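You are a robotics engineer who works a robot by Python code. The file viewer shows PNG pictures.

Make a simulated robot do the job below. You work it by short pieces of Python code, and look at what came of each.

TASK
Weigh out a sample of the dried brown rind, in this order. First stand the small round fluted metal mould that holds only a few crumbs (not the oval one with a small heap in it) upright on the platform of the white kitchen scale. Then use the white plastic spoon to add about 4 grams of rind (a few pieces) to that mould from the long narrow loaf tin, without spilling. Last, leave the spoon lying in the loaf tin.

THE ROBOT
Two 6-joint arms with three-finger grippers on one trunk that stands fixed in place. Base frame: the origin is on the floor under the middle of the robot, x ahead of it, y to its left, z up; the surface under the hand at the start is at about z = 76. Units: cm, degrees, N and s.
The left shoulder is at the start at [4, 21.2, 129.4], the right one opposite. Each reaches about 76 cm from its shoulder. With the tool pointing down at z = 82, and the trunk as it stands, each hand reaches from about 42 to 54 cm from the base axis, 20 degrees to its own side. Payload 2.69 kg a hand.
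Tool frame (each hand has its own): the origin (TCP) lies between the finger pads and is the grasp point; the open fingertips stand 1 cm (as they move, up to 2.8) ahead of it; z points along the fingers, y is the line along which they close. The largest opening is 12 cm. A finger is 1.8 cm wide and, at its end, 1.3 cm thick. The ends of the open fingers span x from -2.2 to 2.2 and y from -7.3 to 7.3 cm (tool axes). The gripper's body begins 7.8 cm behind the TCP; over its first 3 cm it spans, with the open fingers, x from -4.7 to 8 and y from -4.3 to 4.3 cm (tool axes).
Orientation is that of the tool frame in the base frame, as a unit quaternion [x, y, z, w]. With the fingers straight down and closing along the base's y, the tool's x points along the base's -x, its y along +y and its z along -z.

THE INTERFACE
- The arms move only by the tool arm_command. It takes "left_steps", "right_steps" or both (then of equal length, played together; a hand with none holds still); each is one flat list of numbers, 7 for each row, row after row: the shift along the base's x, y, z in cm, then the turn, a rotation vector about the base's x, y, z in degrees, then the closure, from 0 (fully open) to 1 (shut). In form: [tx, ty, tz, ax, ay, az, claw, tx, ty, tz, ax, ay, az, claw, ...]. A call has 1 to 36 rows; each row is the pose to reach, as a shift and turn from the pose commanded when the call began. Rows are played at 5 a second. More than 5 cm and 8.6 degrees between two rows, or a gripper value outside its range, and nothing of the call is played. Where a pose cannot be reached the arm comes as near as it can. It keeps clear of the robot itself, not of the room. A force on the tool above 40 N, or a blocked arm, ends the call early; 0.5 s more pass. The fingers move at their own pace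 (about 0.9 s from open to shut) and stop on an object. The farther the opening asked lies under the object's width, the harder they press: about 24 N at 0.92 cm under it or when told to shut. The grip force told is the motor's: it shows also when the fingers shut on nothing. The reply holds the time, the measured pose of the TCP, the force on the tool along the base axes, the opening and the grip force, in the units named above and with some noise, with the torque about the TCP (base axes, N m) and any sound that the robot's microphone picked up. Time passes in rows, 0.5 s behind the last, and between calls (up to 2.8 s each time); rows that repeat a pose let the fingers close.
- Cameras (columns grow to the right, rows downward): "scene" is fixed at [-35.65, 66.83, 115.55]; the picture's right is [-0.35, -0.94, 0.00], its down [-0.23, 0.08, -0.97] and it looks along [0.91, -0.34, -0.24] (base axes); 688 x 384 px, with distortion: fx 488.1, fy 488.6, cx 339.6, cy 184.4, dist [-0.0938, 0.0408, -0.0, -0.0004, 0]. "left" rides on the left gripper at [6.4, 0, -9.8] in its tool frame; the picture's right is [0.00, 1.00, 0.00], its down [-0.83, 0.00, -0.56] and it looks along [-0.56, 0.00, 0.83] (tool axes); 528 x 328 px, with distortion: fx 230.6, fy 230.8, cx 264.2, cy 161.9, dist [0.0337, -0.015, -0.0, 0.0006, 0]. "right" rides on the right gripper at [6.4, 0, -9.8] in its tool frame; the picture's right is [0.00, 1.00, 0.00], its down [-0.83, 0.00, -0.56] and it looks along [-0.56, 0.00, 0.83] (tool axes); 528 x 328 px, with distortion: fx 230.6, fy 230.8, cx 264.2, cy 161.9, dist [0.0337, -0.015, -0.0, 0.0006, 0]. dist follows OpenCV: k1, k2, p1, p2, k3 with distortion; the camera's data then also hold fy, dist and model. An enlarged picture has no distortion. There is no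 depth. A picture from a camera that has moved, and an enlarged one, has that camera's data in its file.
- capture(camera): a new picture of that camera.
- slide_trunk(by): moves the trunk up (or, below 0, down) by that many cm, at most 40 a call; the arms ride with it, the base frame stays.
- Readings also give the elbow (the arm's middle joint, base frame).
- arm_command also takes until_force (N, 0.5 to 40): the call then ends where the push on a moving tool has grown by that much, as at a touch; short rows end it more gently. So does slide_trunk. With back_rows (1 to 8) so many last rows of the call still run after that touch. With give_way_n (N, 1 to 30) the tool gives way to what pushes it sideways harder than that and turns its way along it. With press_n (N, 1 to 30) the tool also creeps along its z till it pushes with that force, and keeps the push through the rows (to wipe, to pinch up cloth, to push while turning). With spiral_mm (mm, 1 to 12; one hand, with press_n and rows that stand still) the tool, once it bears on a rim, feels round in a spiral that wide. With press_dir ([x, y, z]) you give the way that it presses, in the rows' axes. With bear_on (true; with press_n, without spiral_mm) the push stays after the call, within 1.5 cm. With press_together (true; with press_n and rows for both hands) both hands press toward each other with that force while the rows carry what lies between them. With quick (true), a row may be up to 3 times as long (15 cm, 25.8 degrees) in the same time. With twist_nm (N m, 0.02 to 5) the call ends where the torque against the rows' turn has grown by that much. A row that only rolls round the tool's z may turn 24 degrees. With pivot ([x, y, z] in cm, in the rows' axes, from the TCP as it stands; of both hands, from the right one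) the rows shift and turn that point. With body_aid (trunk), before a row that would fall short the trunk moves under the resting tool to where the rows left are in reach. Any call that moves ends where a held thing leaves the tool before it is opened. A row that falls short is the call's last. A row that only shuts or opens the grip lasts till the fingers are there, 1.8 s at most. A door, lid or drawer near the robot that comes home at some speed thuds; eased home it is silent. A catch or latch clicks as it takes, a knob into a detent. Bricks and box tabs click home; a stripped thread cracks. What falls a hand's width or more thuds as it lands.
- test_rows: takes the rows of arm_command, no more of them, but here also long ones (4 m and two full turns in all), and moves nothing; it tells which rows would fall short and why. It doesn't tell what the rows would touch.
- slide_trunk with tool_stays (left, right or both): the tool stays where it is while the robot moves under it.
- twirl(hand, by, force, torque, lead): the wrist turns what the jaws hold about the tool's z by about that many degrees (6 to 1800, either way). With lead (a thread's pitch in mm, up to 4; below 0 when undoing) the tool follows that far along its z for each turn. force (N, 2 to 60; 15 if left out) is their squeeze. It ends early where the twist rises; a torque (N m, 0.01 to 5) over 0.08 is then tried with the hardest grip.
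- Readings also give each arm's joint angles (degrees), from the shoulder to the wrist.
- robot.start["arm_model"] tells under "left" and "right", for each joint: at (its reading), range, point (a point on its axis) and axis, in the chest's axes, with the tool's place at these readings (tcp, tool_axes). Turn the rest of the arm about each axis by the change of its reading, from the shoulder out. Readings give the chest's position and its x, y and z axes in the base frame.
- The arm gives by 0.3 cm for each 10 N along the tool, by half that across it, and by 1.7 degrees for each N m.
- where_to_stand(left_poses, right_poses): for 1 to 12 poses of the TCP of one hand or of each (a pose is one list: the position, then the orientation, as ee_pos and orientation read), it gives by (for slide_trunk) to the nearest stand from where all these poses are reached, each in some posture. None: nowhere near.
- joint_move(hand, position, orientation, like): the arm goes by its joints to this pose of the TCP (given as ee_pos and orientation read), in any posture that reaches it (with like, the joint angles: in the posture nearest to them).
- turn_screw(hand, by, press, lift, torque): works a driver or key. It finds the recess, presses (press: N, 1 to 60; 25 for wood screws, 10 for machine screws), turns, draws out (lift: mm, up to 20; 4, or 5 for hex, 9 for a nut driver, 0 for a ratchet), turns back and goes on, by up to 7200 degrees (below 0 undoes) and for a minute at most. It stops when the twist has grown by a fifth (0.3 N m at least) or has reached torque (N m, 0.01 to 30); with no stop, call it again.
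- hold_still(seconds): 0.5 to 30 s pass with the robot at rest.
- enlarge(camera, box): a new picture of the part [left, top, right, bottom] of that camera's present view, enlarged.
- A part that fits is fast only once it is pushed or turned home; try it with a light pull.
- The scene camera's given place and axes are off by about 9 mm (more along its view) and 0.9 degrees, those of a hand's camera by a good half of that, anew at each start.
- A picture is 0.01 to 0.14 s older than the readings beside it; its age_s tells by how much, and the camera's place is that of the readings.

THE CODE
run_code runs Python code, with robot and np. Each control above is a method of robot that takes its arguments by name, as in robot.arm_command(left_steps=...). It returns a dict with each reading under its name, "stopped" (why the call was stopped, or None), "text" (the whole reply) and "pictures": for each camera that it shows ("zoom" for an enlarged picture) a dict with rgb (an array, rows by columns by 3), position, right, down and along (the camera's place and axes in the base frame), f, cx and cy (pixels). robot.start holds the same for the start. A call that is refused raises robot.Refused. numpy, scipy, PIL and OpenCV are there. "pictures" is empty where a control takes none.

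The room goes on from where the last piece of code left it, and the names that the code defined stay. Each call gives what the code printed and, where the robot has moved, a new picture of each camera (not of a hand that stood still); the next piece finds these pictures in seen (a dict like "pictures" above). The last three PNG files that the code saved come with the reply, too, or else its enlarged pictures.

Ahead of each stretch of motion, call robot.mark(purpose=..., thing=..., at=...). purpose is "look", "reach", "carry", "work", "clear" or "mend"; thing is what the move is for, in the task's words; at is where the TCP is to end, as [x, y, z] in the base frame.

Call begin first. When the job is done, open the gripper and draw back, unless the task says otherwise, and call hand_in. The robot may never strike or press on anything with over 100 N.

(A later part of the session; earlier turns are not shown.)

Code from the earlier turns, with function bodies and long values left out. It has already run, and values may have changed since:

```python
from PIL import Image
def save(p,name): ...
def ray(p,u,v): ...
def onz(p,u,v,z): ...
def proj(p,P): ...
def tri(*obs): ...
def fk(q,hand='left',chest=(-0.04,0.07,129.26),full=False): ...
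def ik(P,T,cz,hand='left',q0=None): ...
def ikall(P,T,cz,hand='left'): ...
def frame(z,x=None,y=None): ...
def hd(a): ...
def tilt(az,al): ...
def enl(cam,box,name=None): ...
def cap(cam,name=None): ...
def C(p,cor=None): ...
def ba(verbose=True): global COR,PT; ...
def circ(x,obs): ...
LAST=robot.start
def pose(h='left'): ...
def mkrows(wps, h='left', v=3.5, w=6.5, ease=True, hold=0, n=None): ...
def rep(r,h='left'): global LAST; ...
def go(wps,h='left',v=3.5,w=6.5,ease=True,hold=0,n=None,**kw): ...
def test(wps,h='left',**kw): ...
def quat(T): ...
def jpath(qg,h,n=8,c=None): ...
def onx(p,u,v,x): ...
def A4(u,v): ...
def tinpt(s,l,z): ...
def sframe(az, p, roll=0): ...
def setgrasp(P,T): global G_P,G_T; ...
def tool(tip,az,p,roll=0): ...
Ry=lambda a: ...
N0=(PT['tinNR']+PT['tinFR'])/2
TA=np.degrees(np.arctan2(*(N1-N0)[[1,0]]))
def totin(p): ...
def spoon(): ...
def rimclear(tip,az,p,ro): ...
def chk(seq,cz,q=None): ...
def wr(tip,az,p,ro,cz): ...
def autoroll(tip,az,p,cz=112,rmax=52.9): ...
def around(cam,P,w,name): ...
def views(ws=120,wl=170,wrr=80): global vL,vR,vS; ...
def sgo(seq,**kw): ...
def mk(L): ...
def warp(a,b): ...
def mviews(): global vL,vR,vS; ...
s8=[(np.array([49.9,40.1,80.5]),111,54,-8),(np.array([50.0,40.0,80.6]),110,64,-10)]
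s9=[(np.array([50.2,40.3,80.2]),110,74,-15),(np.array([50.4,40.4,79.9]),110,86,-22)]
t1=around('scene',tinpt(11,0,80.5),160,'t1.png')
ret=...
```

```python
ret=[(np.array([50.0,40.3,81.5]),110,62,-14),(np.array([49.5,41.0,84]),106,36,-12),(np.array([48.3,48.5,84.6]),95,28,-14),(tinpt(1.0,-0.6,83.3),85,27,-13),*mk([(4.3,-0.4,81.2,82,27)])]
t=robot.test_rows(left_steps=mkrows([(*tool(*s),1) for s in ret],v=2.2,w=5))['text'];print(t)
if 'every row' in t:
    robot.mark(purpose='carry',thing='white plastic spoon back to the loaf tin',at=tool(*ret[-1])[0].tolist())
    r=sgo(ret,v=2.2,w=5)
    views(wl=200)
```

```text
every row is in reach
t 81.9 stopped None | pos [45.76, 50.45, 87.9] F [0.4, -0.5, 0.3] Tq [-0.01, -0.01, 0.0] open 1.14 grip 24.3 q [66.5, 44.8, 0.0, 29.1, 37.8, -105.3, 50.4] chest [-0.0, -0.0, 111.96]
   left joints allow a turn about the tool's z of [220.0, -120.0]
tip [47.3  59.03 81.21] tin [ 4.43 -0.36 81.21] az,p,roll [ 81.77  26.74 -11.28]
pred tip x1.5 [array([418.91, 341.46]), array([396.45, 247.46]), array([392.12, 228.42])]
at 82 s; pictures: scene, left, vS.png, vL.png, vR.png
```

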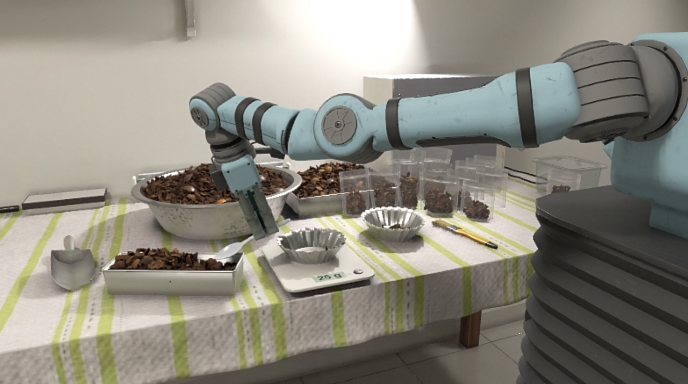

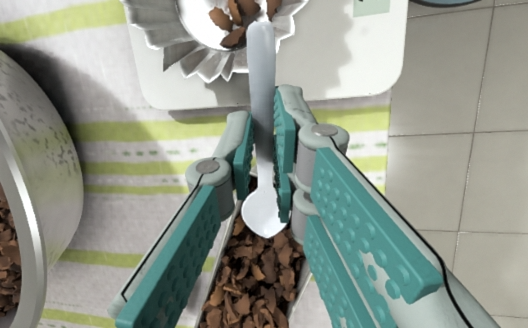

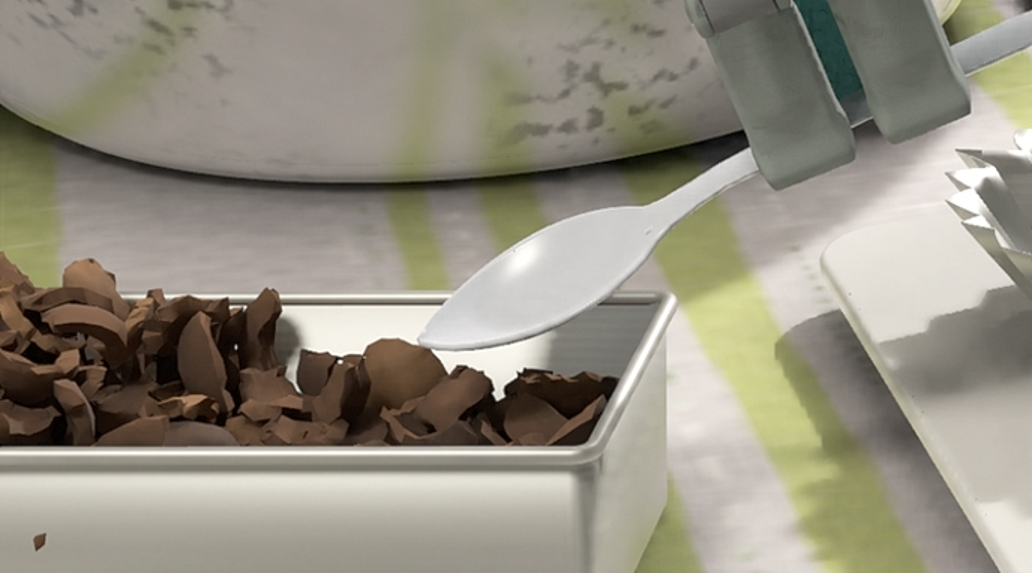

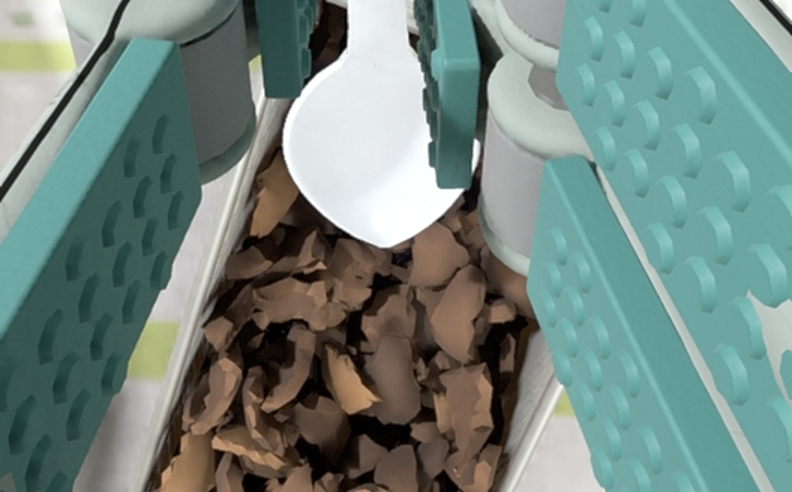

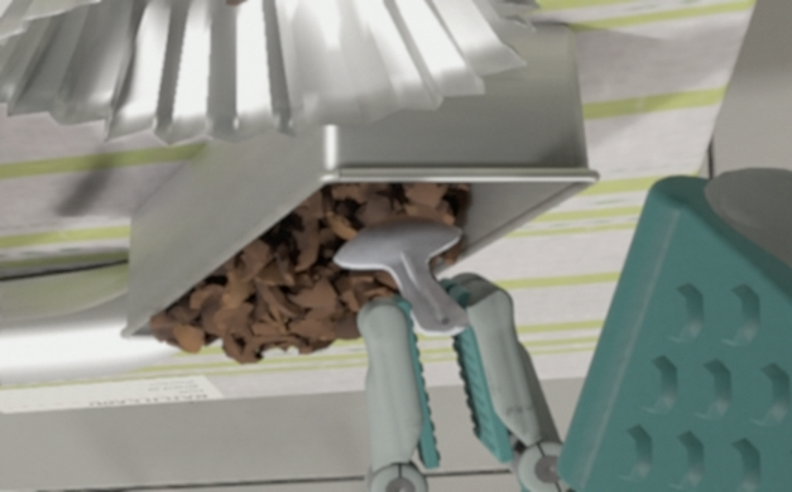

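```python
n1=enl('left',[160,0,330,105],'n1.png')
n2=enl('scene',[225,215,395,310],'n2.png')
n3=around('right',[48,42,79],120,'n3.png')
print(r['text'])
```

```text
time: 81.9
left_ee_pos: [45.76, 50.45, 87.9]
left_orientation: [-0.66, 0.729, -0.173, -0.052]
left_contact_force: [0.4, -0.5, 0.3]
left_torque: [-0.01, -0.01, 0.0]
left_opening: 1.14
left_gripper_force: 24.3
left_joint angles: [66.5, 44.8, 0.0, 29.1, 37.8, -105.3, 50.4]
left_elbow: [24.28, 41.82, 106.48]
right_ee_pos: [50.0, -6.79, 98.73]
right_orientation: [-0.487, 0.765, 0.226, 0.356]
right_contact_force: [-0.4, -0.5, 0.5]
right_torque: [0.01, 0.0, -0.03]
right_opening: 11.99
right_gripper_force: 0.1
right_joint angles: [47.5, 1.9, 0.0, 99.4, 50.0, -110.9, -32.0]
right_elbow: [27.39, -22.12, 94.27]
left joints allow a turn about the tool's z of: [220.0, -120.0]
trunk travel left (down, up): [-24.8, 24.9]
chest position: [-0.0, -0.0, 111.96]
chest axes: [[1.0, 0.0, -0.0002], [0.0, 1.0, -0.0002], [0.0002, 0.0002, 1.0]]
at 82 s; pictures: n1.png, n2.png, n3.png
```

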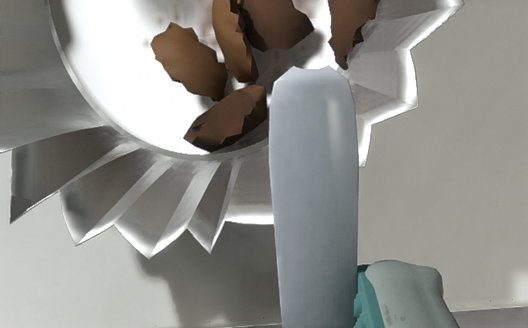

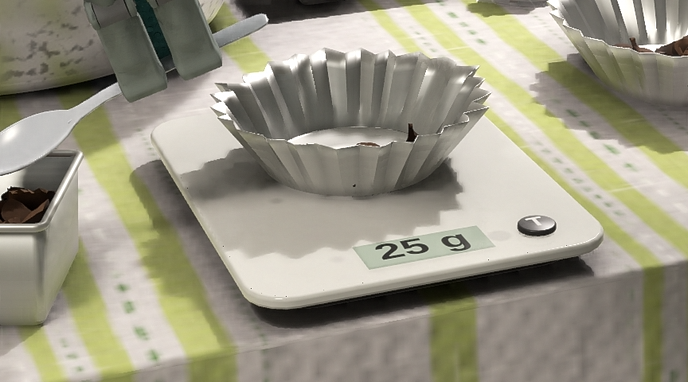

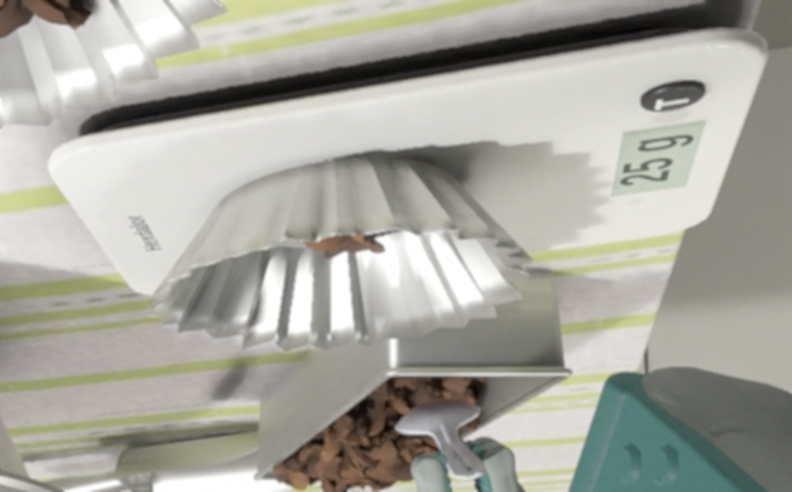

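```python
sA=mk([(5.8,-0.3,79.6,82,26),(7.3,-0.15,78.9,81,23.5),(8.8,0.0,78.75,80.5,21.5),(10.3,0.15,78.75,80,20)])
chk(sA,112)
robot.mark(purpose='work',thing='dried brown rind in the loaf tin',at=tool(*sA[-1])[0].tolist())
r=sgo(sA,v=0.42,w=2,until_force=3)
views(wl=200)
```

```text
[ 5.8 -0.3 79.6] 82 26 -15.6 q [  63.   46.    0.   30.   43. -100.   50.] err 0.0 rim 1.0 elbow [ 23.  42. 105.]
[ 7.3 -0.1 78.9] 81 23.5 -17.7 q [ 61.  47.   0.  30.  44. -96.  48.] err 0.0 rim 0.64 elbow [ 23.  43. 105.]
[ 8.8 -0.  78.8] 80.5 21.5 -20.3 q [ 59.  48.   0.  30.  46. -92.  46.] err 0.0 rim 0.26 elbow [ 22.  43. 104.]
[10.3  0.2 78.8] 80 20 -24.0 q [ 57.  50.   0.  30.  50. -89.  44.] err 0.0 rim 0.25 elbow [ 21.  44. 104.]
t 86.3 stopped None | pos [46.67, 55.31, 84.35] F [-0.6, -0.7, 0.1] Tq [-0.02, 0.02, 0.05] open 1.14 grip 24.0 q [57.0, 49.7, 0.0, 29.4, 49.5, -88.7, 44.4] chest [-0.02, -0.02, 111.96]
   left joints allow a turn about the tool's z of [210.0, -130.0]
tip [49.02 64.49 78.79] tin [10.14  0.07 78.79] az,p,roll [ 80.09  20.32 -23.86]
pred tip x1.5 [array([413.2 , 326.71]), array([397.54, 248.44]), array([388.88, 240.35])]
at 88 s; pictures: scene, left, vS.png, vL.png, vR.png
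```

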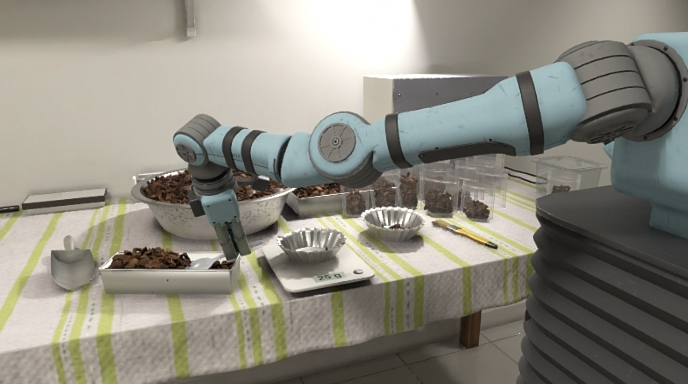

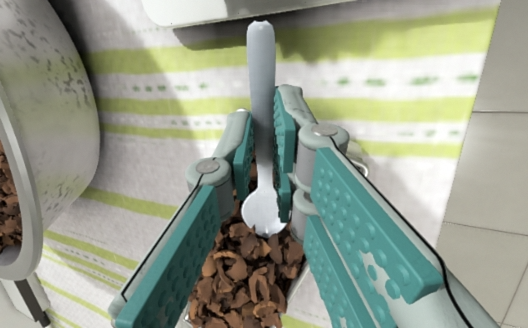

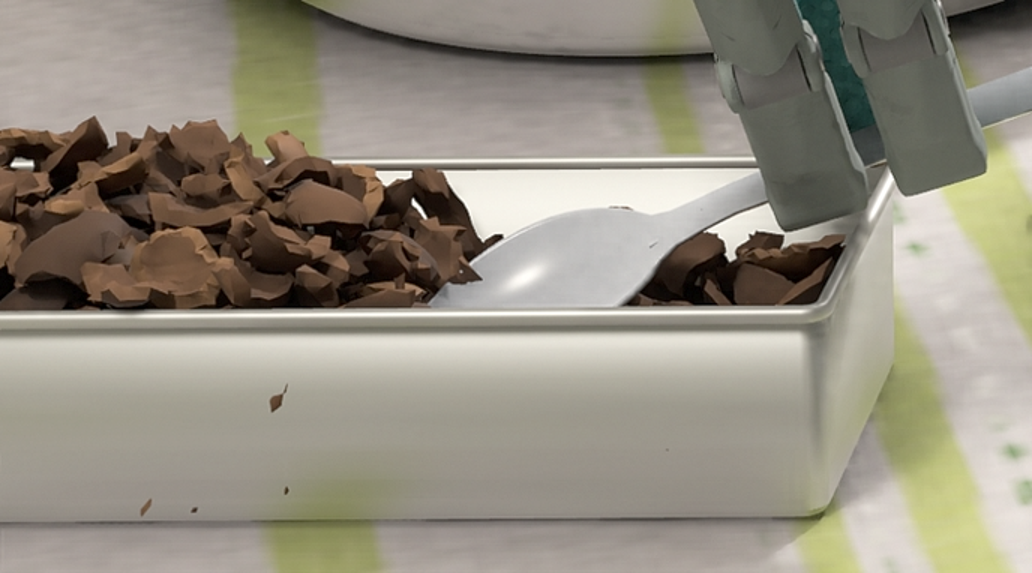

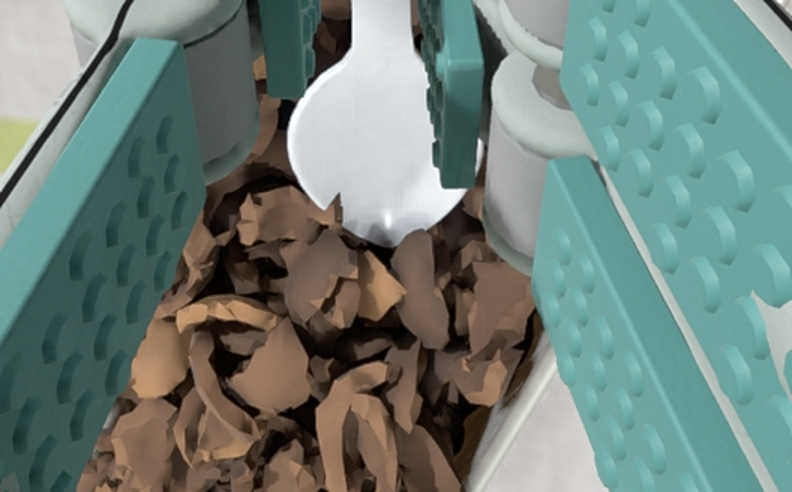

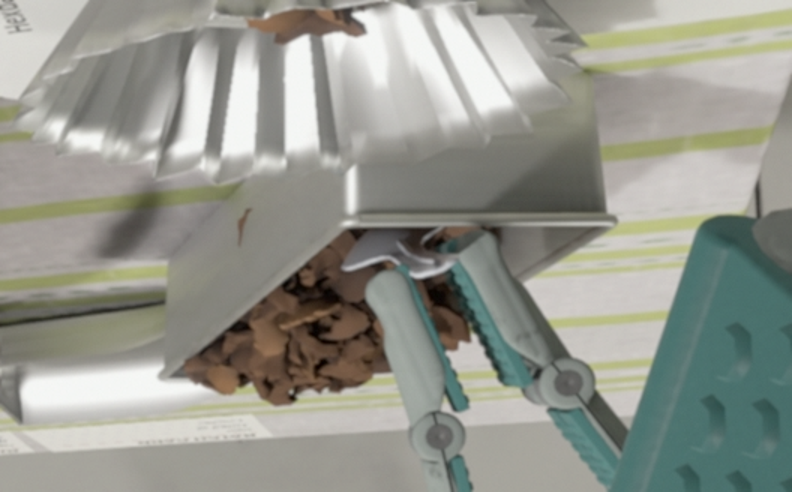

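```python
nr=onz(C(vS),826/1.5,313/1.5,PT['tinNR'][2]); print(nr-PT['tinNR'])
N00=N0.copy(); N0=N00+hd(TA+5)*0.65
print(totin(spoon()[0]))
sB=mk([(10.2,0.35,79.25,80,17.5),(11.3,0.5,79.6,80,15.3)])
chk(sB,112)
robot.mark(purpose='work',thing='dried brown rind in the loaf tin',at=tool(*sB[-1])[0].tolist())
r=sgo(sB,v=0.35,w=2,until_force=3)
views(wl=200)
print(onz(C(vS),826/1.5,313/1.5,PT['tinNR'][2]),proj(C(vS),nr)*1.5)
```

```text
[0.65 0.14 0.  ]
[ 9.49  0.01 78.79]
[10.2  0.3 79.2] 80 17.5 -21.5 q [ 59.  49.   0.  30.  45. -89.  44.] err 0.0 rim 0.33 elbow [ 22.  43. 104.]
[11.3  0.5 79.6] 80 15.3 -22.2 q [ 58.  49.   0.  30.  44. -87.  43.] err 0.0 rim 0.43 elbow [ 22.  43. 104.]
t 89.7 stopped None | pos [46.87, 56.78, 84.36] F [-1.2, -0.6, 0.2] Tq [0.01, 0.01, 0.05] open 1.14 grip 23.6 q [58.3, 49.2, 0.0, 29.1, 44.5, -86.5, 42.7] chest [-0.02, -0.01, 111.96]
   left joints allow a turn about the tool's z of [210.0, -130.0]
tip [49.25 66.41 79.63] tin [11.36  0.51 79.63] az,p,roll [ 80.08  15.3  -22.45]
pred tip x1.5 [array([408.46, 325.12]), array([396.75, 249.38]), array([385.51, 243.43])]
[44.29 58.3  80.62] [[919.32 337.73]]
at 91 s; pictures: scene, left, vS.png, vL.png, vR.png
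```

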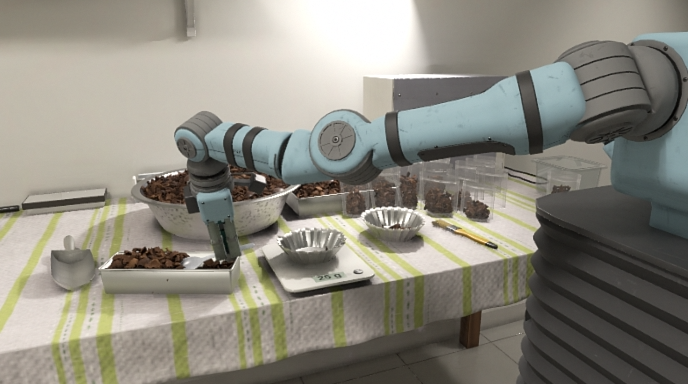

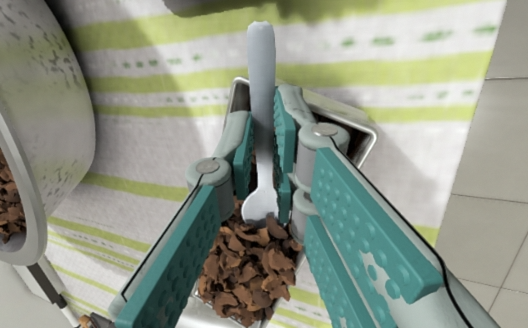

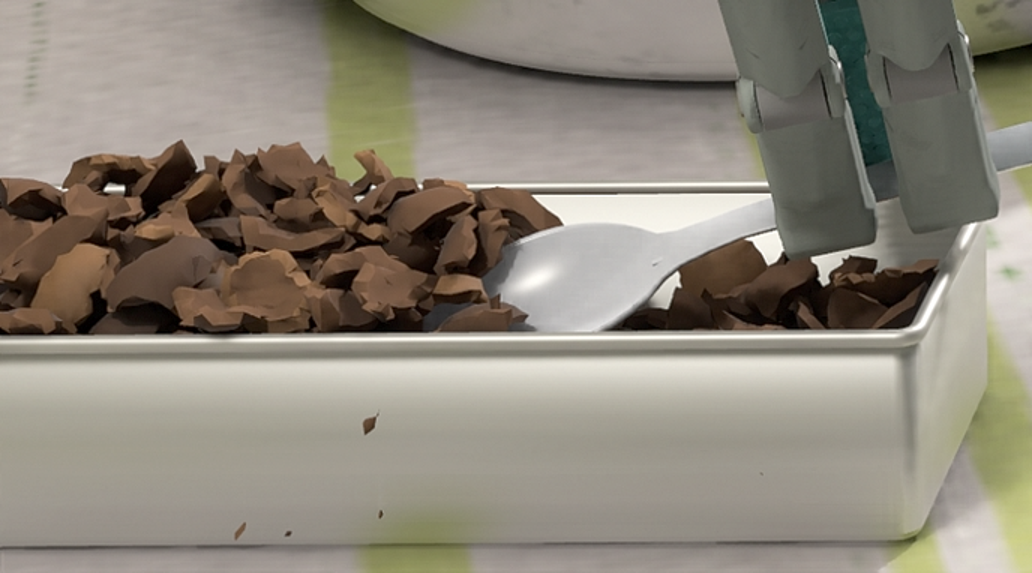

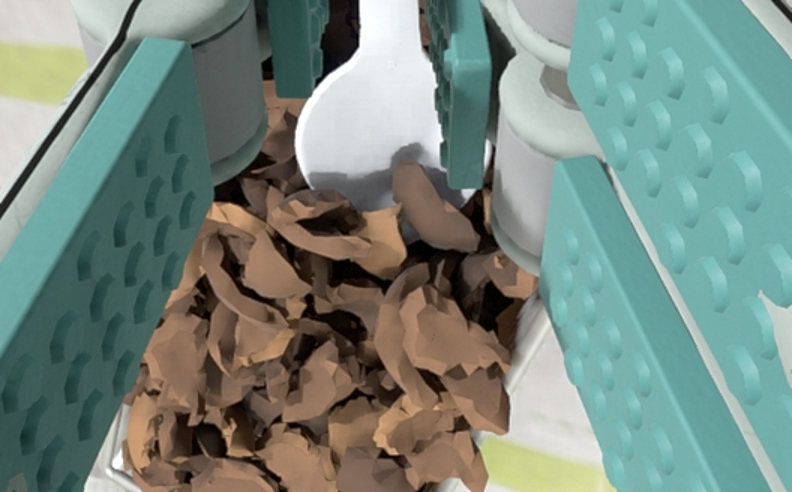

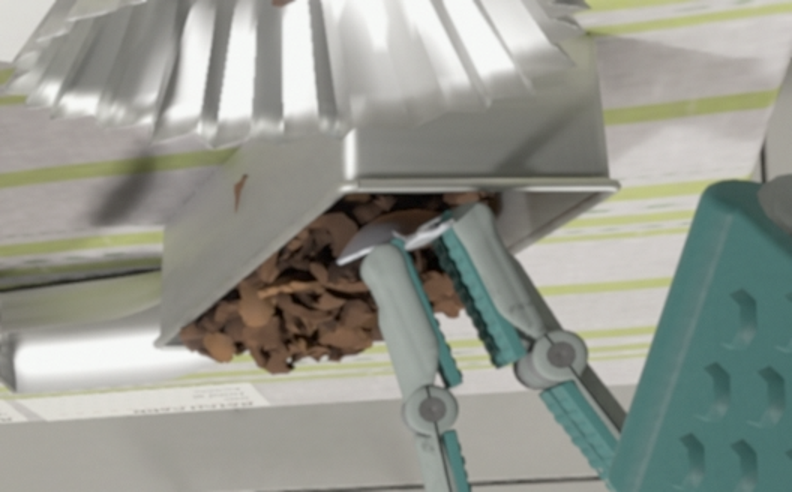

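```python
sC=mk([(12.2,0.5,79.9,79,13),(12.7,0.5,80.7,78,8),(12.8,0.5,81.8,77,2.5),(12.1,0.4,83.2,76,-3),(10.8,0.3,84.2,77,-5)])
chk(sC,112)
robot.mark(purpose='work',thing='dried brown rind in the loaf tin',at=tool(*sC[-1])[0].tolist())
r=sgo(sC,v=0.4,w=2,until_force=4)
views(ws=130,wl=170)
```

```text
[12.2  0.5 79.9] 79 13 -22.5 q [ 58.  49.   0.  30.  43. -86.  41.] err 0.0 rim 0.33 elbow [ 22.  43. 104.]
[12.7  0.5 80.7] 78 8 -16.2 q [ 61.  46.   0.  30.  33. -87.  41.] err 0.0 rim 0.21 elbow [ 23.  42. 105.]
[12.8  0.5 81.8] 77 2.5 -7.9 q [ 64.  42.   0.  30.  19. -89.  41.] err 0.0 rim 0.32 elbow [ 25.  41. 105.]
[12.1  0.4 83.2] 76 -3 0 q [ 62.  38.   0.  36.   9. -94.  43.] err 0.0 rim 0.75 elbow [ 26.  39. 104.]
[10.8  0.3 84.2] 77 -5 0 q [  56.   37.    0.   48.   10. -100.   48.] err 0.0 rim 1.57 elbow [ 25.  39. 101.]
t 96.8 stopped None | pos [46.74, 55.23, 85.17] F [0.5, -0.4, 0.5] Tq [0.02, 0.03, 0.03] open 1.14 grip 24.2 q [55.7, 37.6, 0.0, 48.5, 10.6, -99.8, 47.9] chest [-0.0, -0.01, 111.96]
   left joints allow a turn about the tool's z of [220.0, -120.0]
tip [49.12 65.9  84.02] tin [10.83  0.45 84.02] az,p,roll [76.87 -4.83 -0.03]
pred tip x1.5 [array([405.61, 282.4 ]), array([397.56, 249.19]), array([384.58, 266.6 ])]
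at 97 s; pictures: scene, left, vS.png, vL.png, vR.png
```

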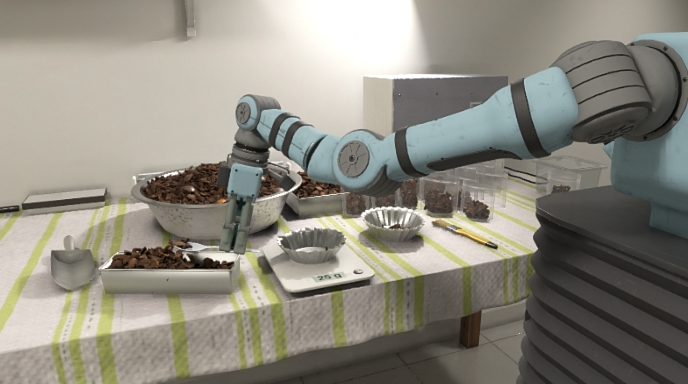

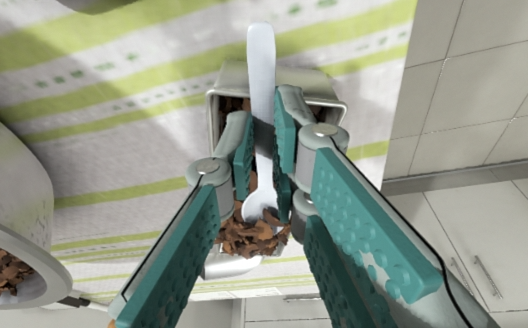

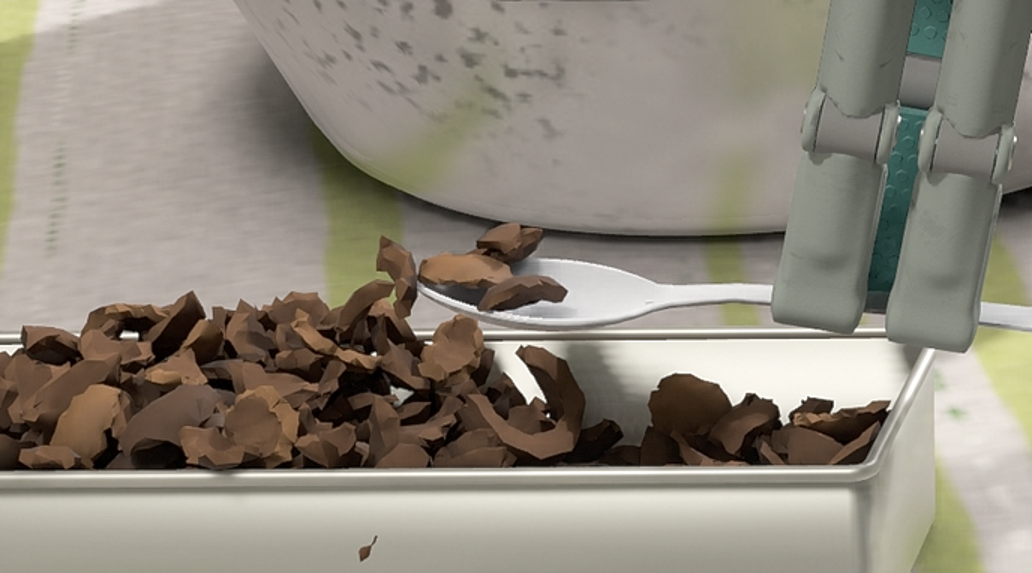

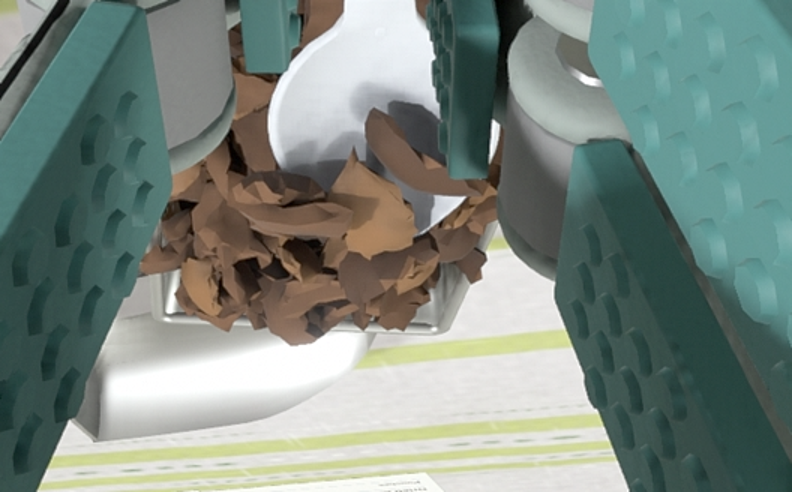

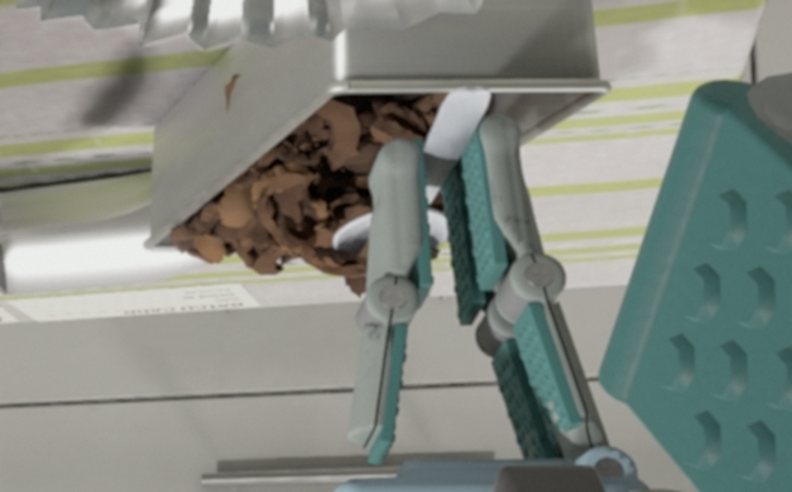

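```python
oL=vL
sD=[(tinpt(8.8,0.2,84.8),79,-5.5,1),(tinpt(6.4,0.0,85.1),82,-6,2)]
chk(sD,112)
robot.mark(purpose='carry',thing='dried brown rind on the spoon',at=tool(*sD[-1])[0].tolist())
r=sgo(sD,v=0.7,w=2)
views(ws=80,wl=170)
w=warp(oL,vL); g=np.asarray(vL['rgb']).astype(np.uint8)
Image.fromarray(np.hstack([g,np.clip(np.abs(w.astype(int)-g)*3,0,255).astype(np.uint8)])).save('dL.png')
t1=around('scene',tinpt(11,0,80.5),200,'t1.png')
Image.open('vS.png').save('vS2.png')
```

```text
[ 8.8  0.2 84.8] 79 -5.5 1 q [  54.   36.    0.   55.    9. -105.   52.] err 0.0 rim 2.56 elbow [ 25.  38. 100.]
[ 6.4  0.  85.1] 82 -6 2 q [  53.   33.    0.   60.    6. -110.   57.] err 0.0 rim 3.17 elbow [25. 37. 99.]
t 99.0 stopped None | pos [46.73, 50.66, 86.09] F [0.3, -0.6, 0.0] Tq [-0.01, 0.0, -0.03] open 1.14 grip 23.7 q [52.6, 32.8, 0.0, 59.8, 6.0, -110.0, 57.4] chest [-0.0, -0.02, 111.96]
   left joints allow a turn about the tool's z of [230.0, -110.0]
tip [48.04 61.53 85.2 ] tin [ 6.38 -0.17 85.2 ] az,p,roll [82.17 -6.2   2.09]
pred tip x1.5 [array([331.57, 282.88]), array([394.65, 247.68]), array([385.38, 269.28])]
at 99 s; pictures: scene, left, dL.png, t1.png, vS2.png
```

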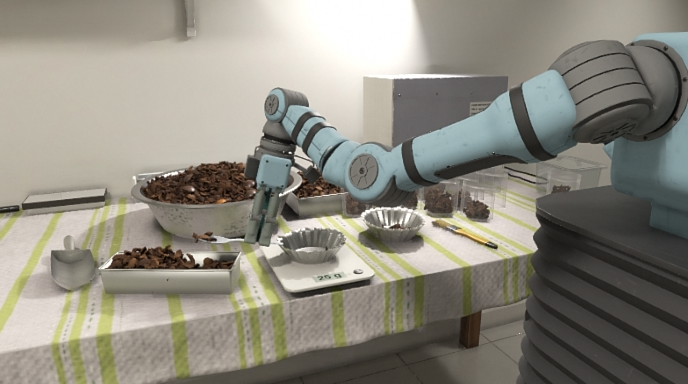

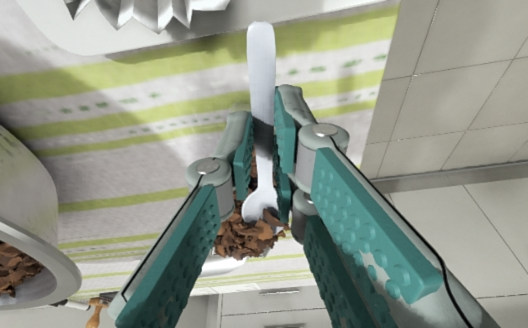

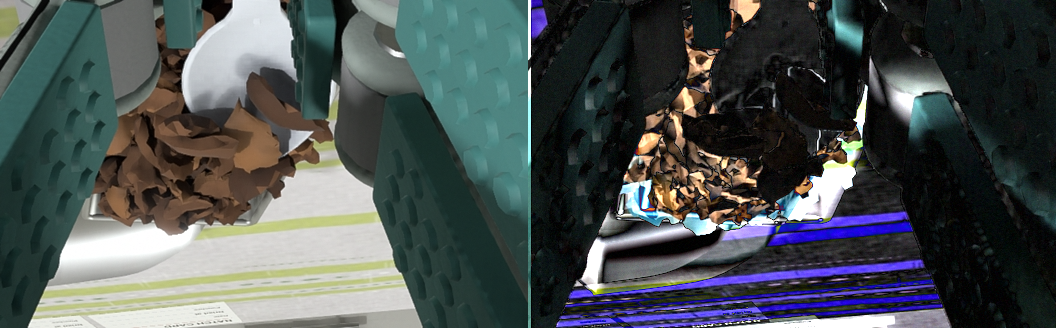

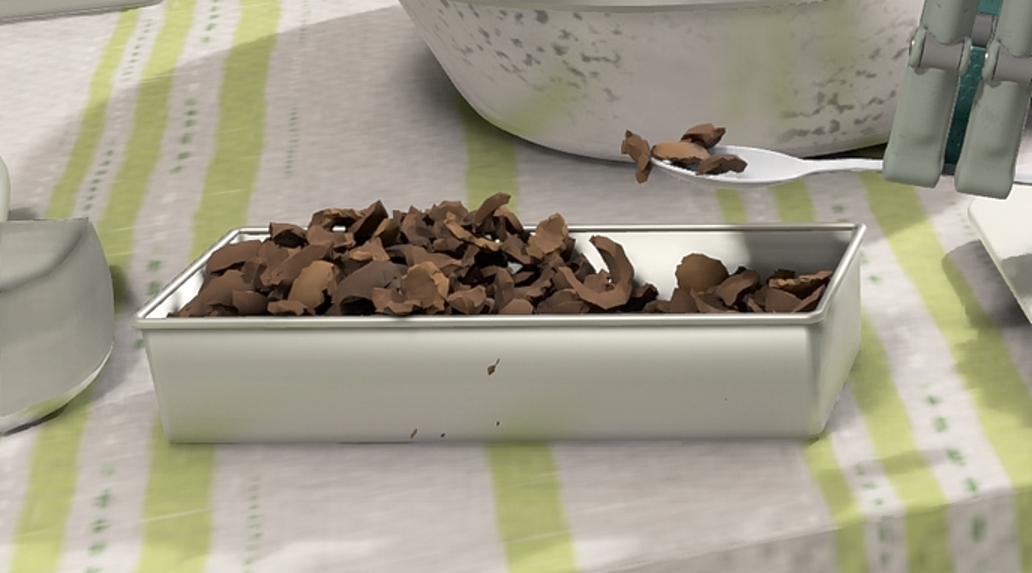

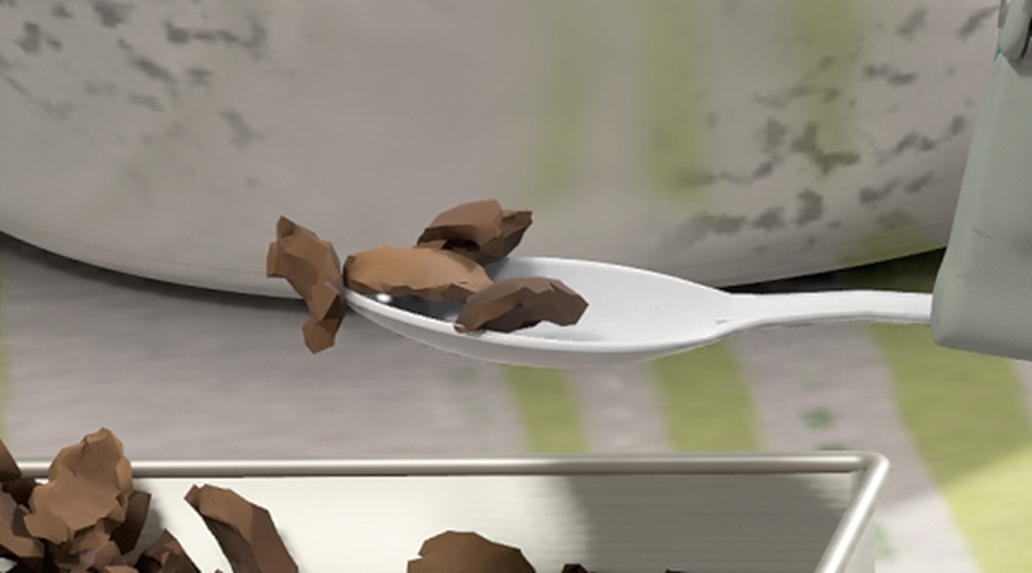

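```python
s6=[(np.array([48.1,58.5,85.5]),87,-6,2.5),(np.array([48.4,54,85.6]),95,-5.5,3),(np.array([48.7,49.5,85.5]),102,-5,3),(np.array([49,45,85.3]),107.5,-5,3),(np.array([49.7,40.2,85.0]),112,-4,2.5)]
chk(s6,112)
t=robot.test_rows(left_steps=mkrows([(*tool(*s),1) for s in s6],v=1.1,w=2))['text'];print(t)
if 'every row' in t:
    robot.mark(purpose='carry',thing='dried brown rind on the spoon',at=tool(*s6[-1])[0].tolist())
    r=sgo(s6,v=1.1,w=2)
    views(ws=130,wl=170,wrr=90)
```

```text
[ 3.6 -1.4 85.5] 87 -6 2.5 q [  55.   28.    0.   59.    1. -113.   64.] err 0.0 rim 3.43 elbow [27. 35. 99.]
[-0.5 -3.3 85.6] 95 -5.5 3 q [  60.   21.    0.   53.   -5. -114.   74.] err 0.0 rim None elbow [ 29.  32. 101.]
[-4.6 -5.3 85.5] 102 -5 3 q [  64.   15.    0.   46.   -8. -113.   84.] err 0.0 rim None elbow [ 31.  29. 102.]
[-8.6 -7.2 85.3] 107.5 -5 3 q [  68.   10.    0.   39.  -10. -111.   94.] err 0.0 rim None elbow [ 32.  26. 104.]
[-12.8  -9.6  85. ] 112 -4 2.5 q [  73.    5.    0.   27.  -11. -106.  103.] err 0.0 rim None elbow [ 33.  24. 106.]
every row is in reach
t 104.3 stopped None | pos [53.97, 30.24, 86.36] F [0.2, 0.2, -0.1] Tq [0.03, 0.0, 0.01] open 1.14 grip 23.9 q [72.4, 5.3, 0.0, 28.5, -10.6, -106.7, 103.1] chest [-0.0, -0.04, 111.96]
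   left joints allow a turn about the tool's z of [270.0, -70.0]
tip [49.71 40.29 85.08] tin [-12.73  -9.6   85.08] az,p,roll [111.97  -4.13   2.43]
pred tip x1.5 [array([442.69, 301.88]), array([397.35, 248.73]), array([446.43, 270.24])]
at 104 s; pictures: scene, left, vS.png, vL.png, vR.png
```

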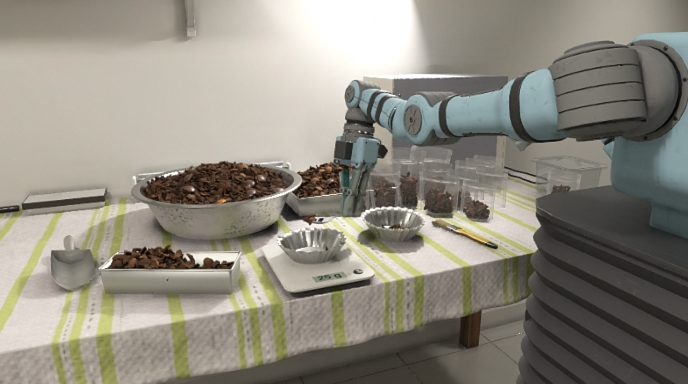

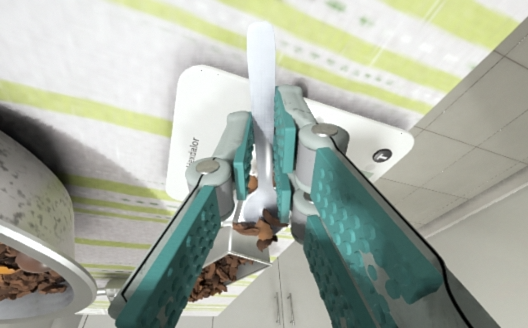

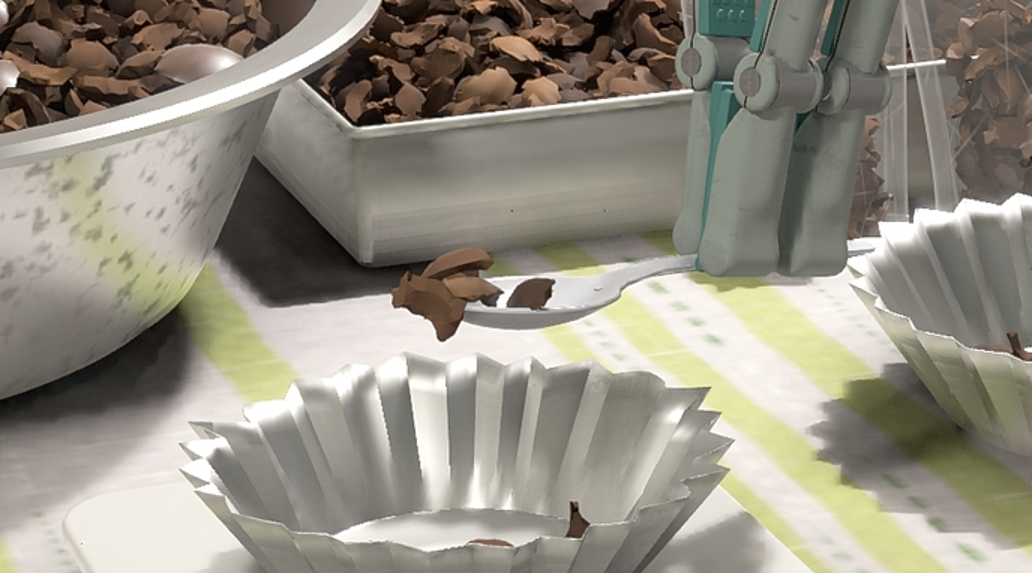

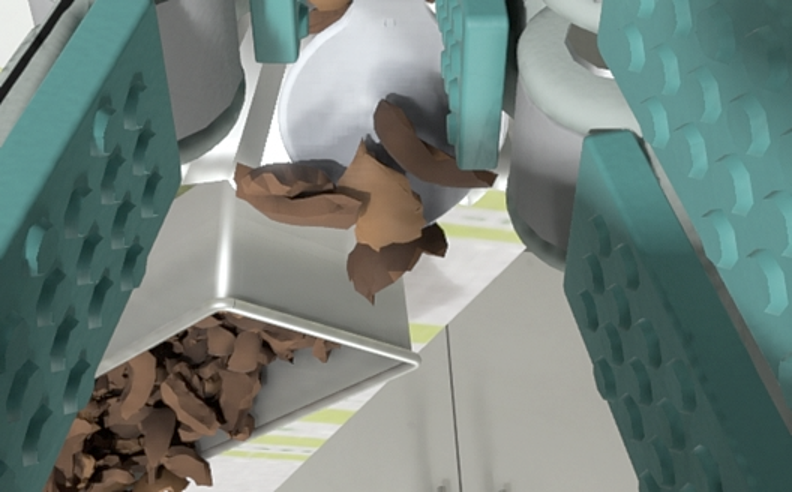

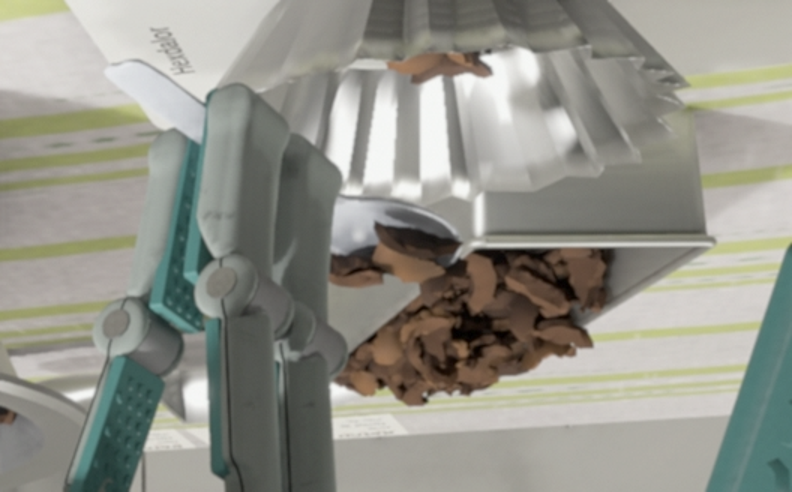

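```python
sE=[(np.array([49.9,39.6,83.0]),115,12,-1),(np.array([50.0,39.3,81.6]),115,26,-5),(np.array([50.0,39.2,81.0]),113,38,-6)]
chk(sE,112,q=np.array(LAST['left_joint angles']))
robot.mark(purpose='work',thing='rind into the small round fluted mould',at=tool(*sE[-1])[0].tolist())
r=sgo(sE,v=0.8,w=2.5)
mviews()
```

```text
[-13.3 -10.   83. ] 115 12 -1 q [  64.   12.    0.   51.    9. -113.  107.] err 0.0 rim None elbow [ 31.  28. 102.]
[-13.5 -10.2  81.6] 115 26 -5 q [  55.   21.    0.   66.   30. -112.  113.] err 0.0 rim None elbow [28. 32. 99.]
[-13.6 -10.3  81. ] 113 38 -6 q [  51.   30.    0.   69.   50. -107.  114.] err 0.0 rim None elbow [25. 36. 98.]
t 109.1 stopped None | pos [52.69, 32.58, 89.27] F [0.6, 0.4, 0.6] Tq [0.01, 0.0, -0.02] open 1.14 grip 23.4 q [50.3, 30.0, 0.0, 69.2, 50.4, -106.7, 114.4] chest [-0.0, -0.01, 111.96]
   left joints allow a turn about the tool's z of [280.0, -50.0]
tip [49.98 39.23 80.95] az,p,roll [113.07  38.33  -5.97]
at 109 s; pictures: scene, left, vS.png, vL.png, vR.png
```

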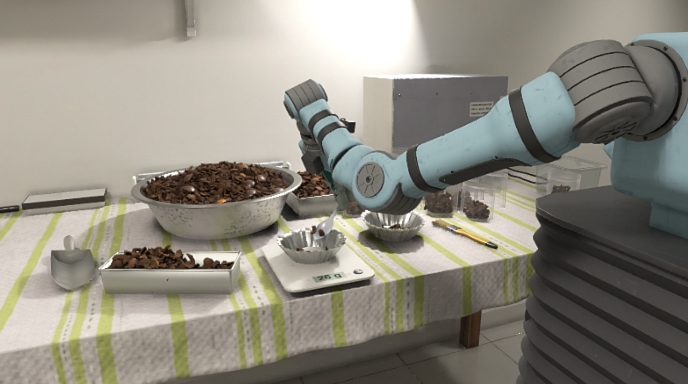

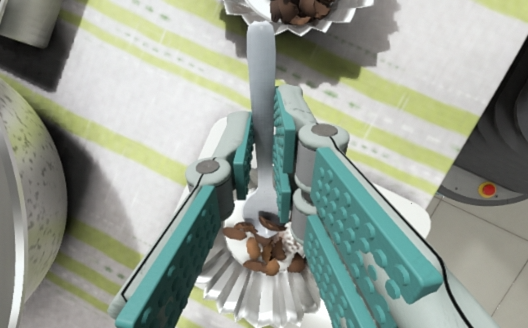

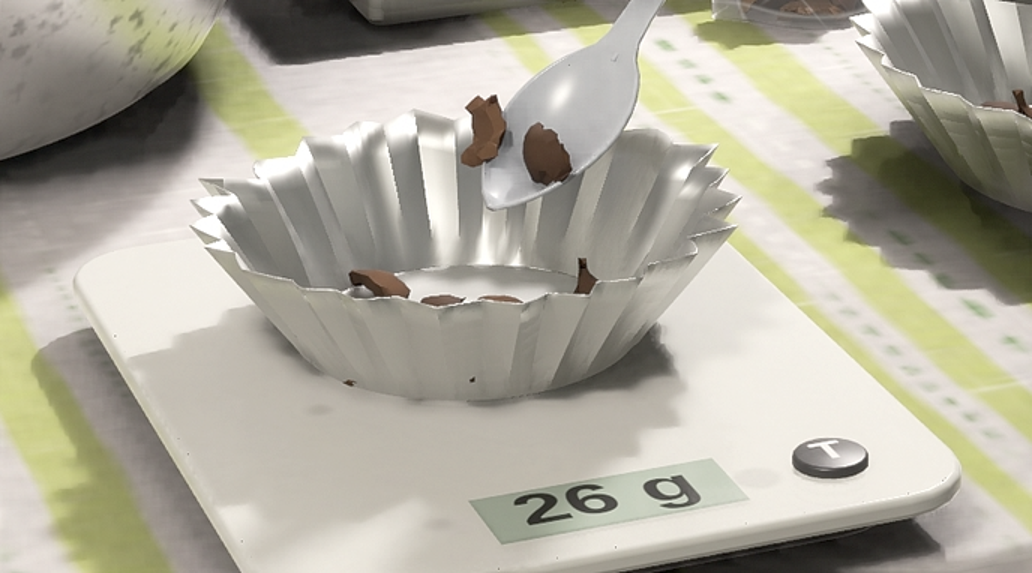

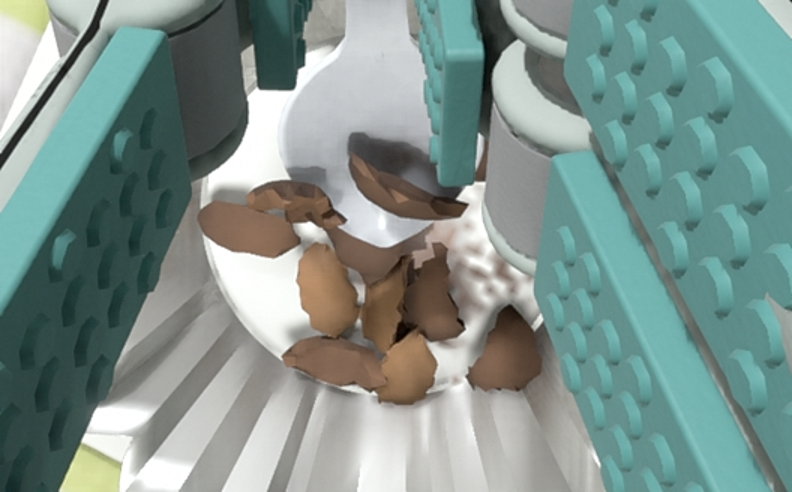

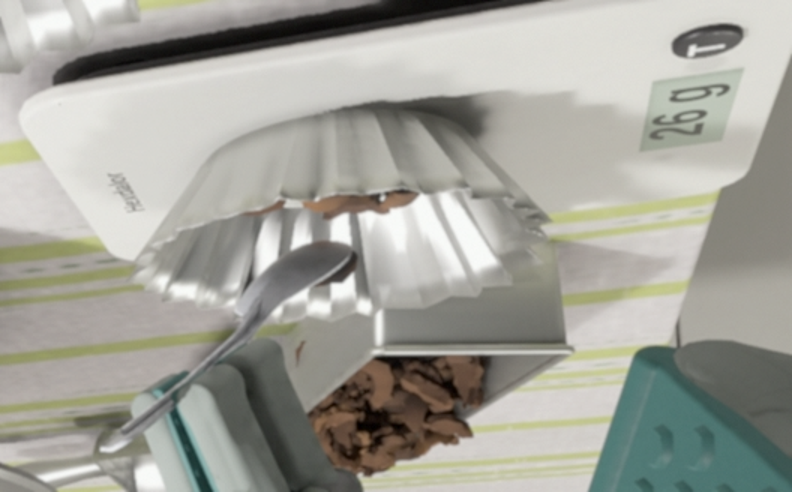

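```python
sF=[(np.array([50.0,39.0,80.7]),112,50,-7),(np.array([50.0,38.8,80.7]),110,63,-8)]
robot.mark(purpose='work',thing='rind into the small round fluted mould',at=tool(*sF[-1])[0].tolist())
r=sgo(sF,v=0.9,w=3)
mviews()
```

```text
t 112.0 stopped None | pos [50.92, 35.69, 91.16] F [-0.2, 1.1, -0.5] Tq [-0.01, 0.0, 0.02] open 1.14 grip 23.9 q [43.4, 43.2, 0.0, 59.7, 85.2, -94.3, 104.8] chest [-0.01, -0.0, 111.96]
   left joints allow a turn about the tool's z of [270.0, -60.0]
tip [50.   38.66 80.62] az,p,roll [110.3   62.75  -7.72]
at 112 s; pictures: scene, left, vS.png, vL.png, vR.png
```

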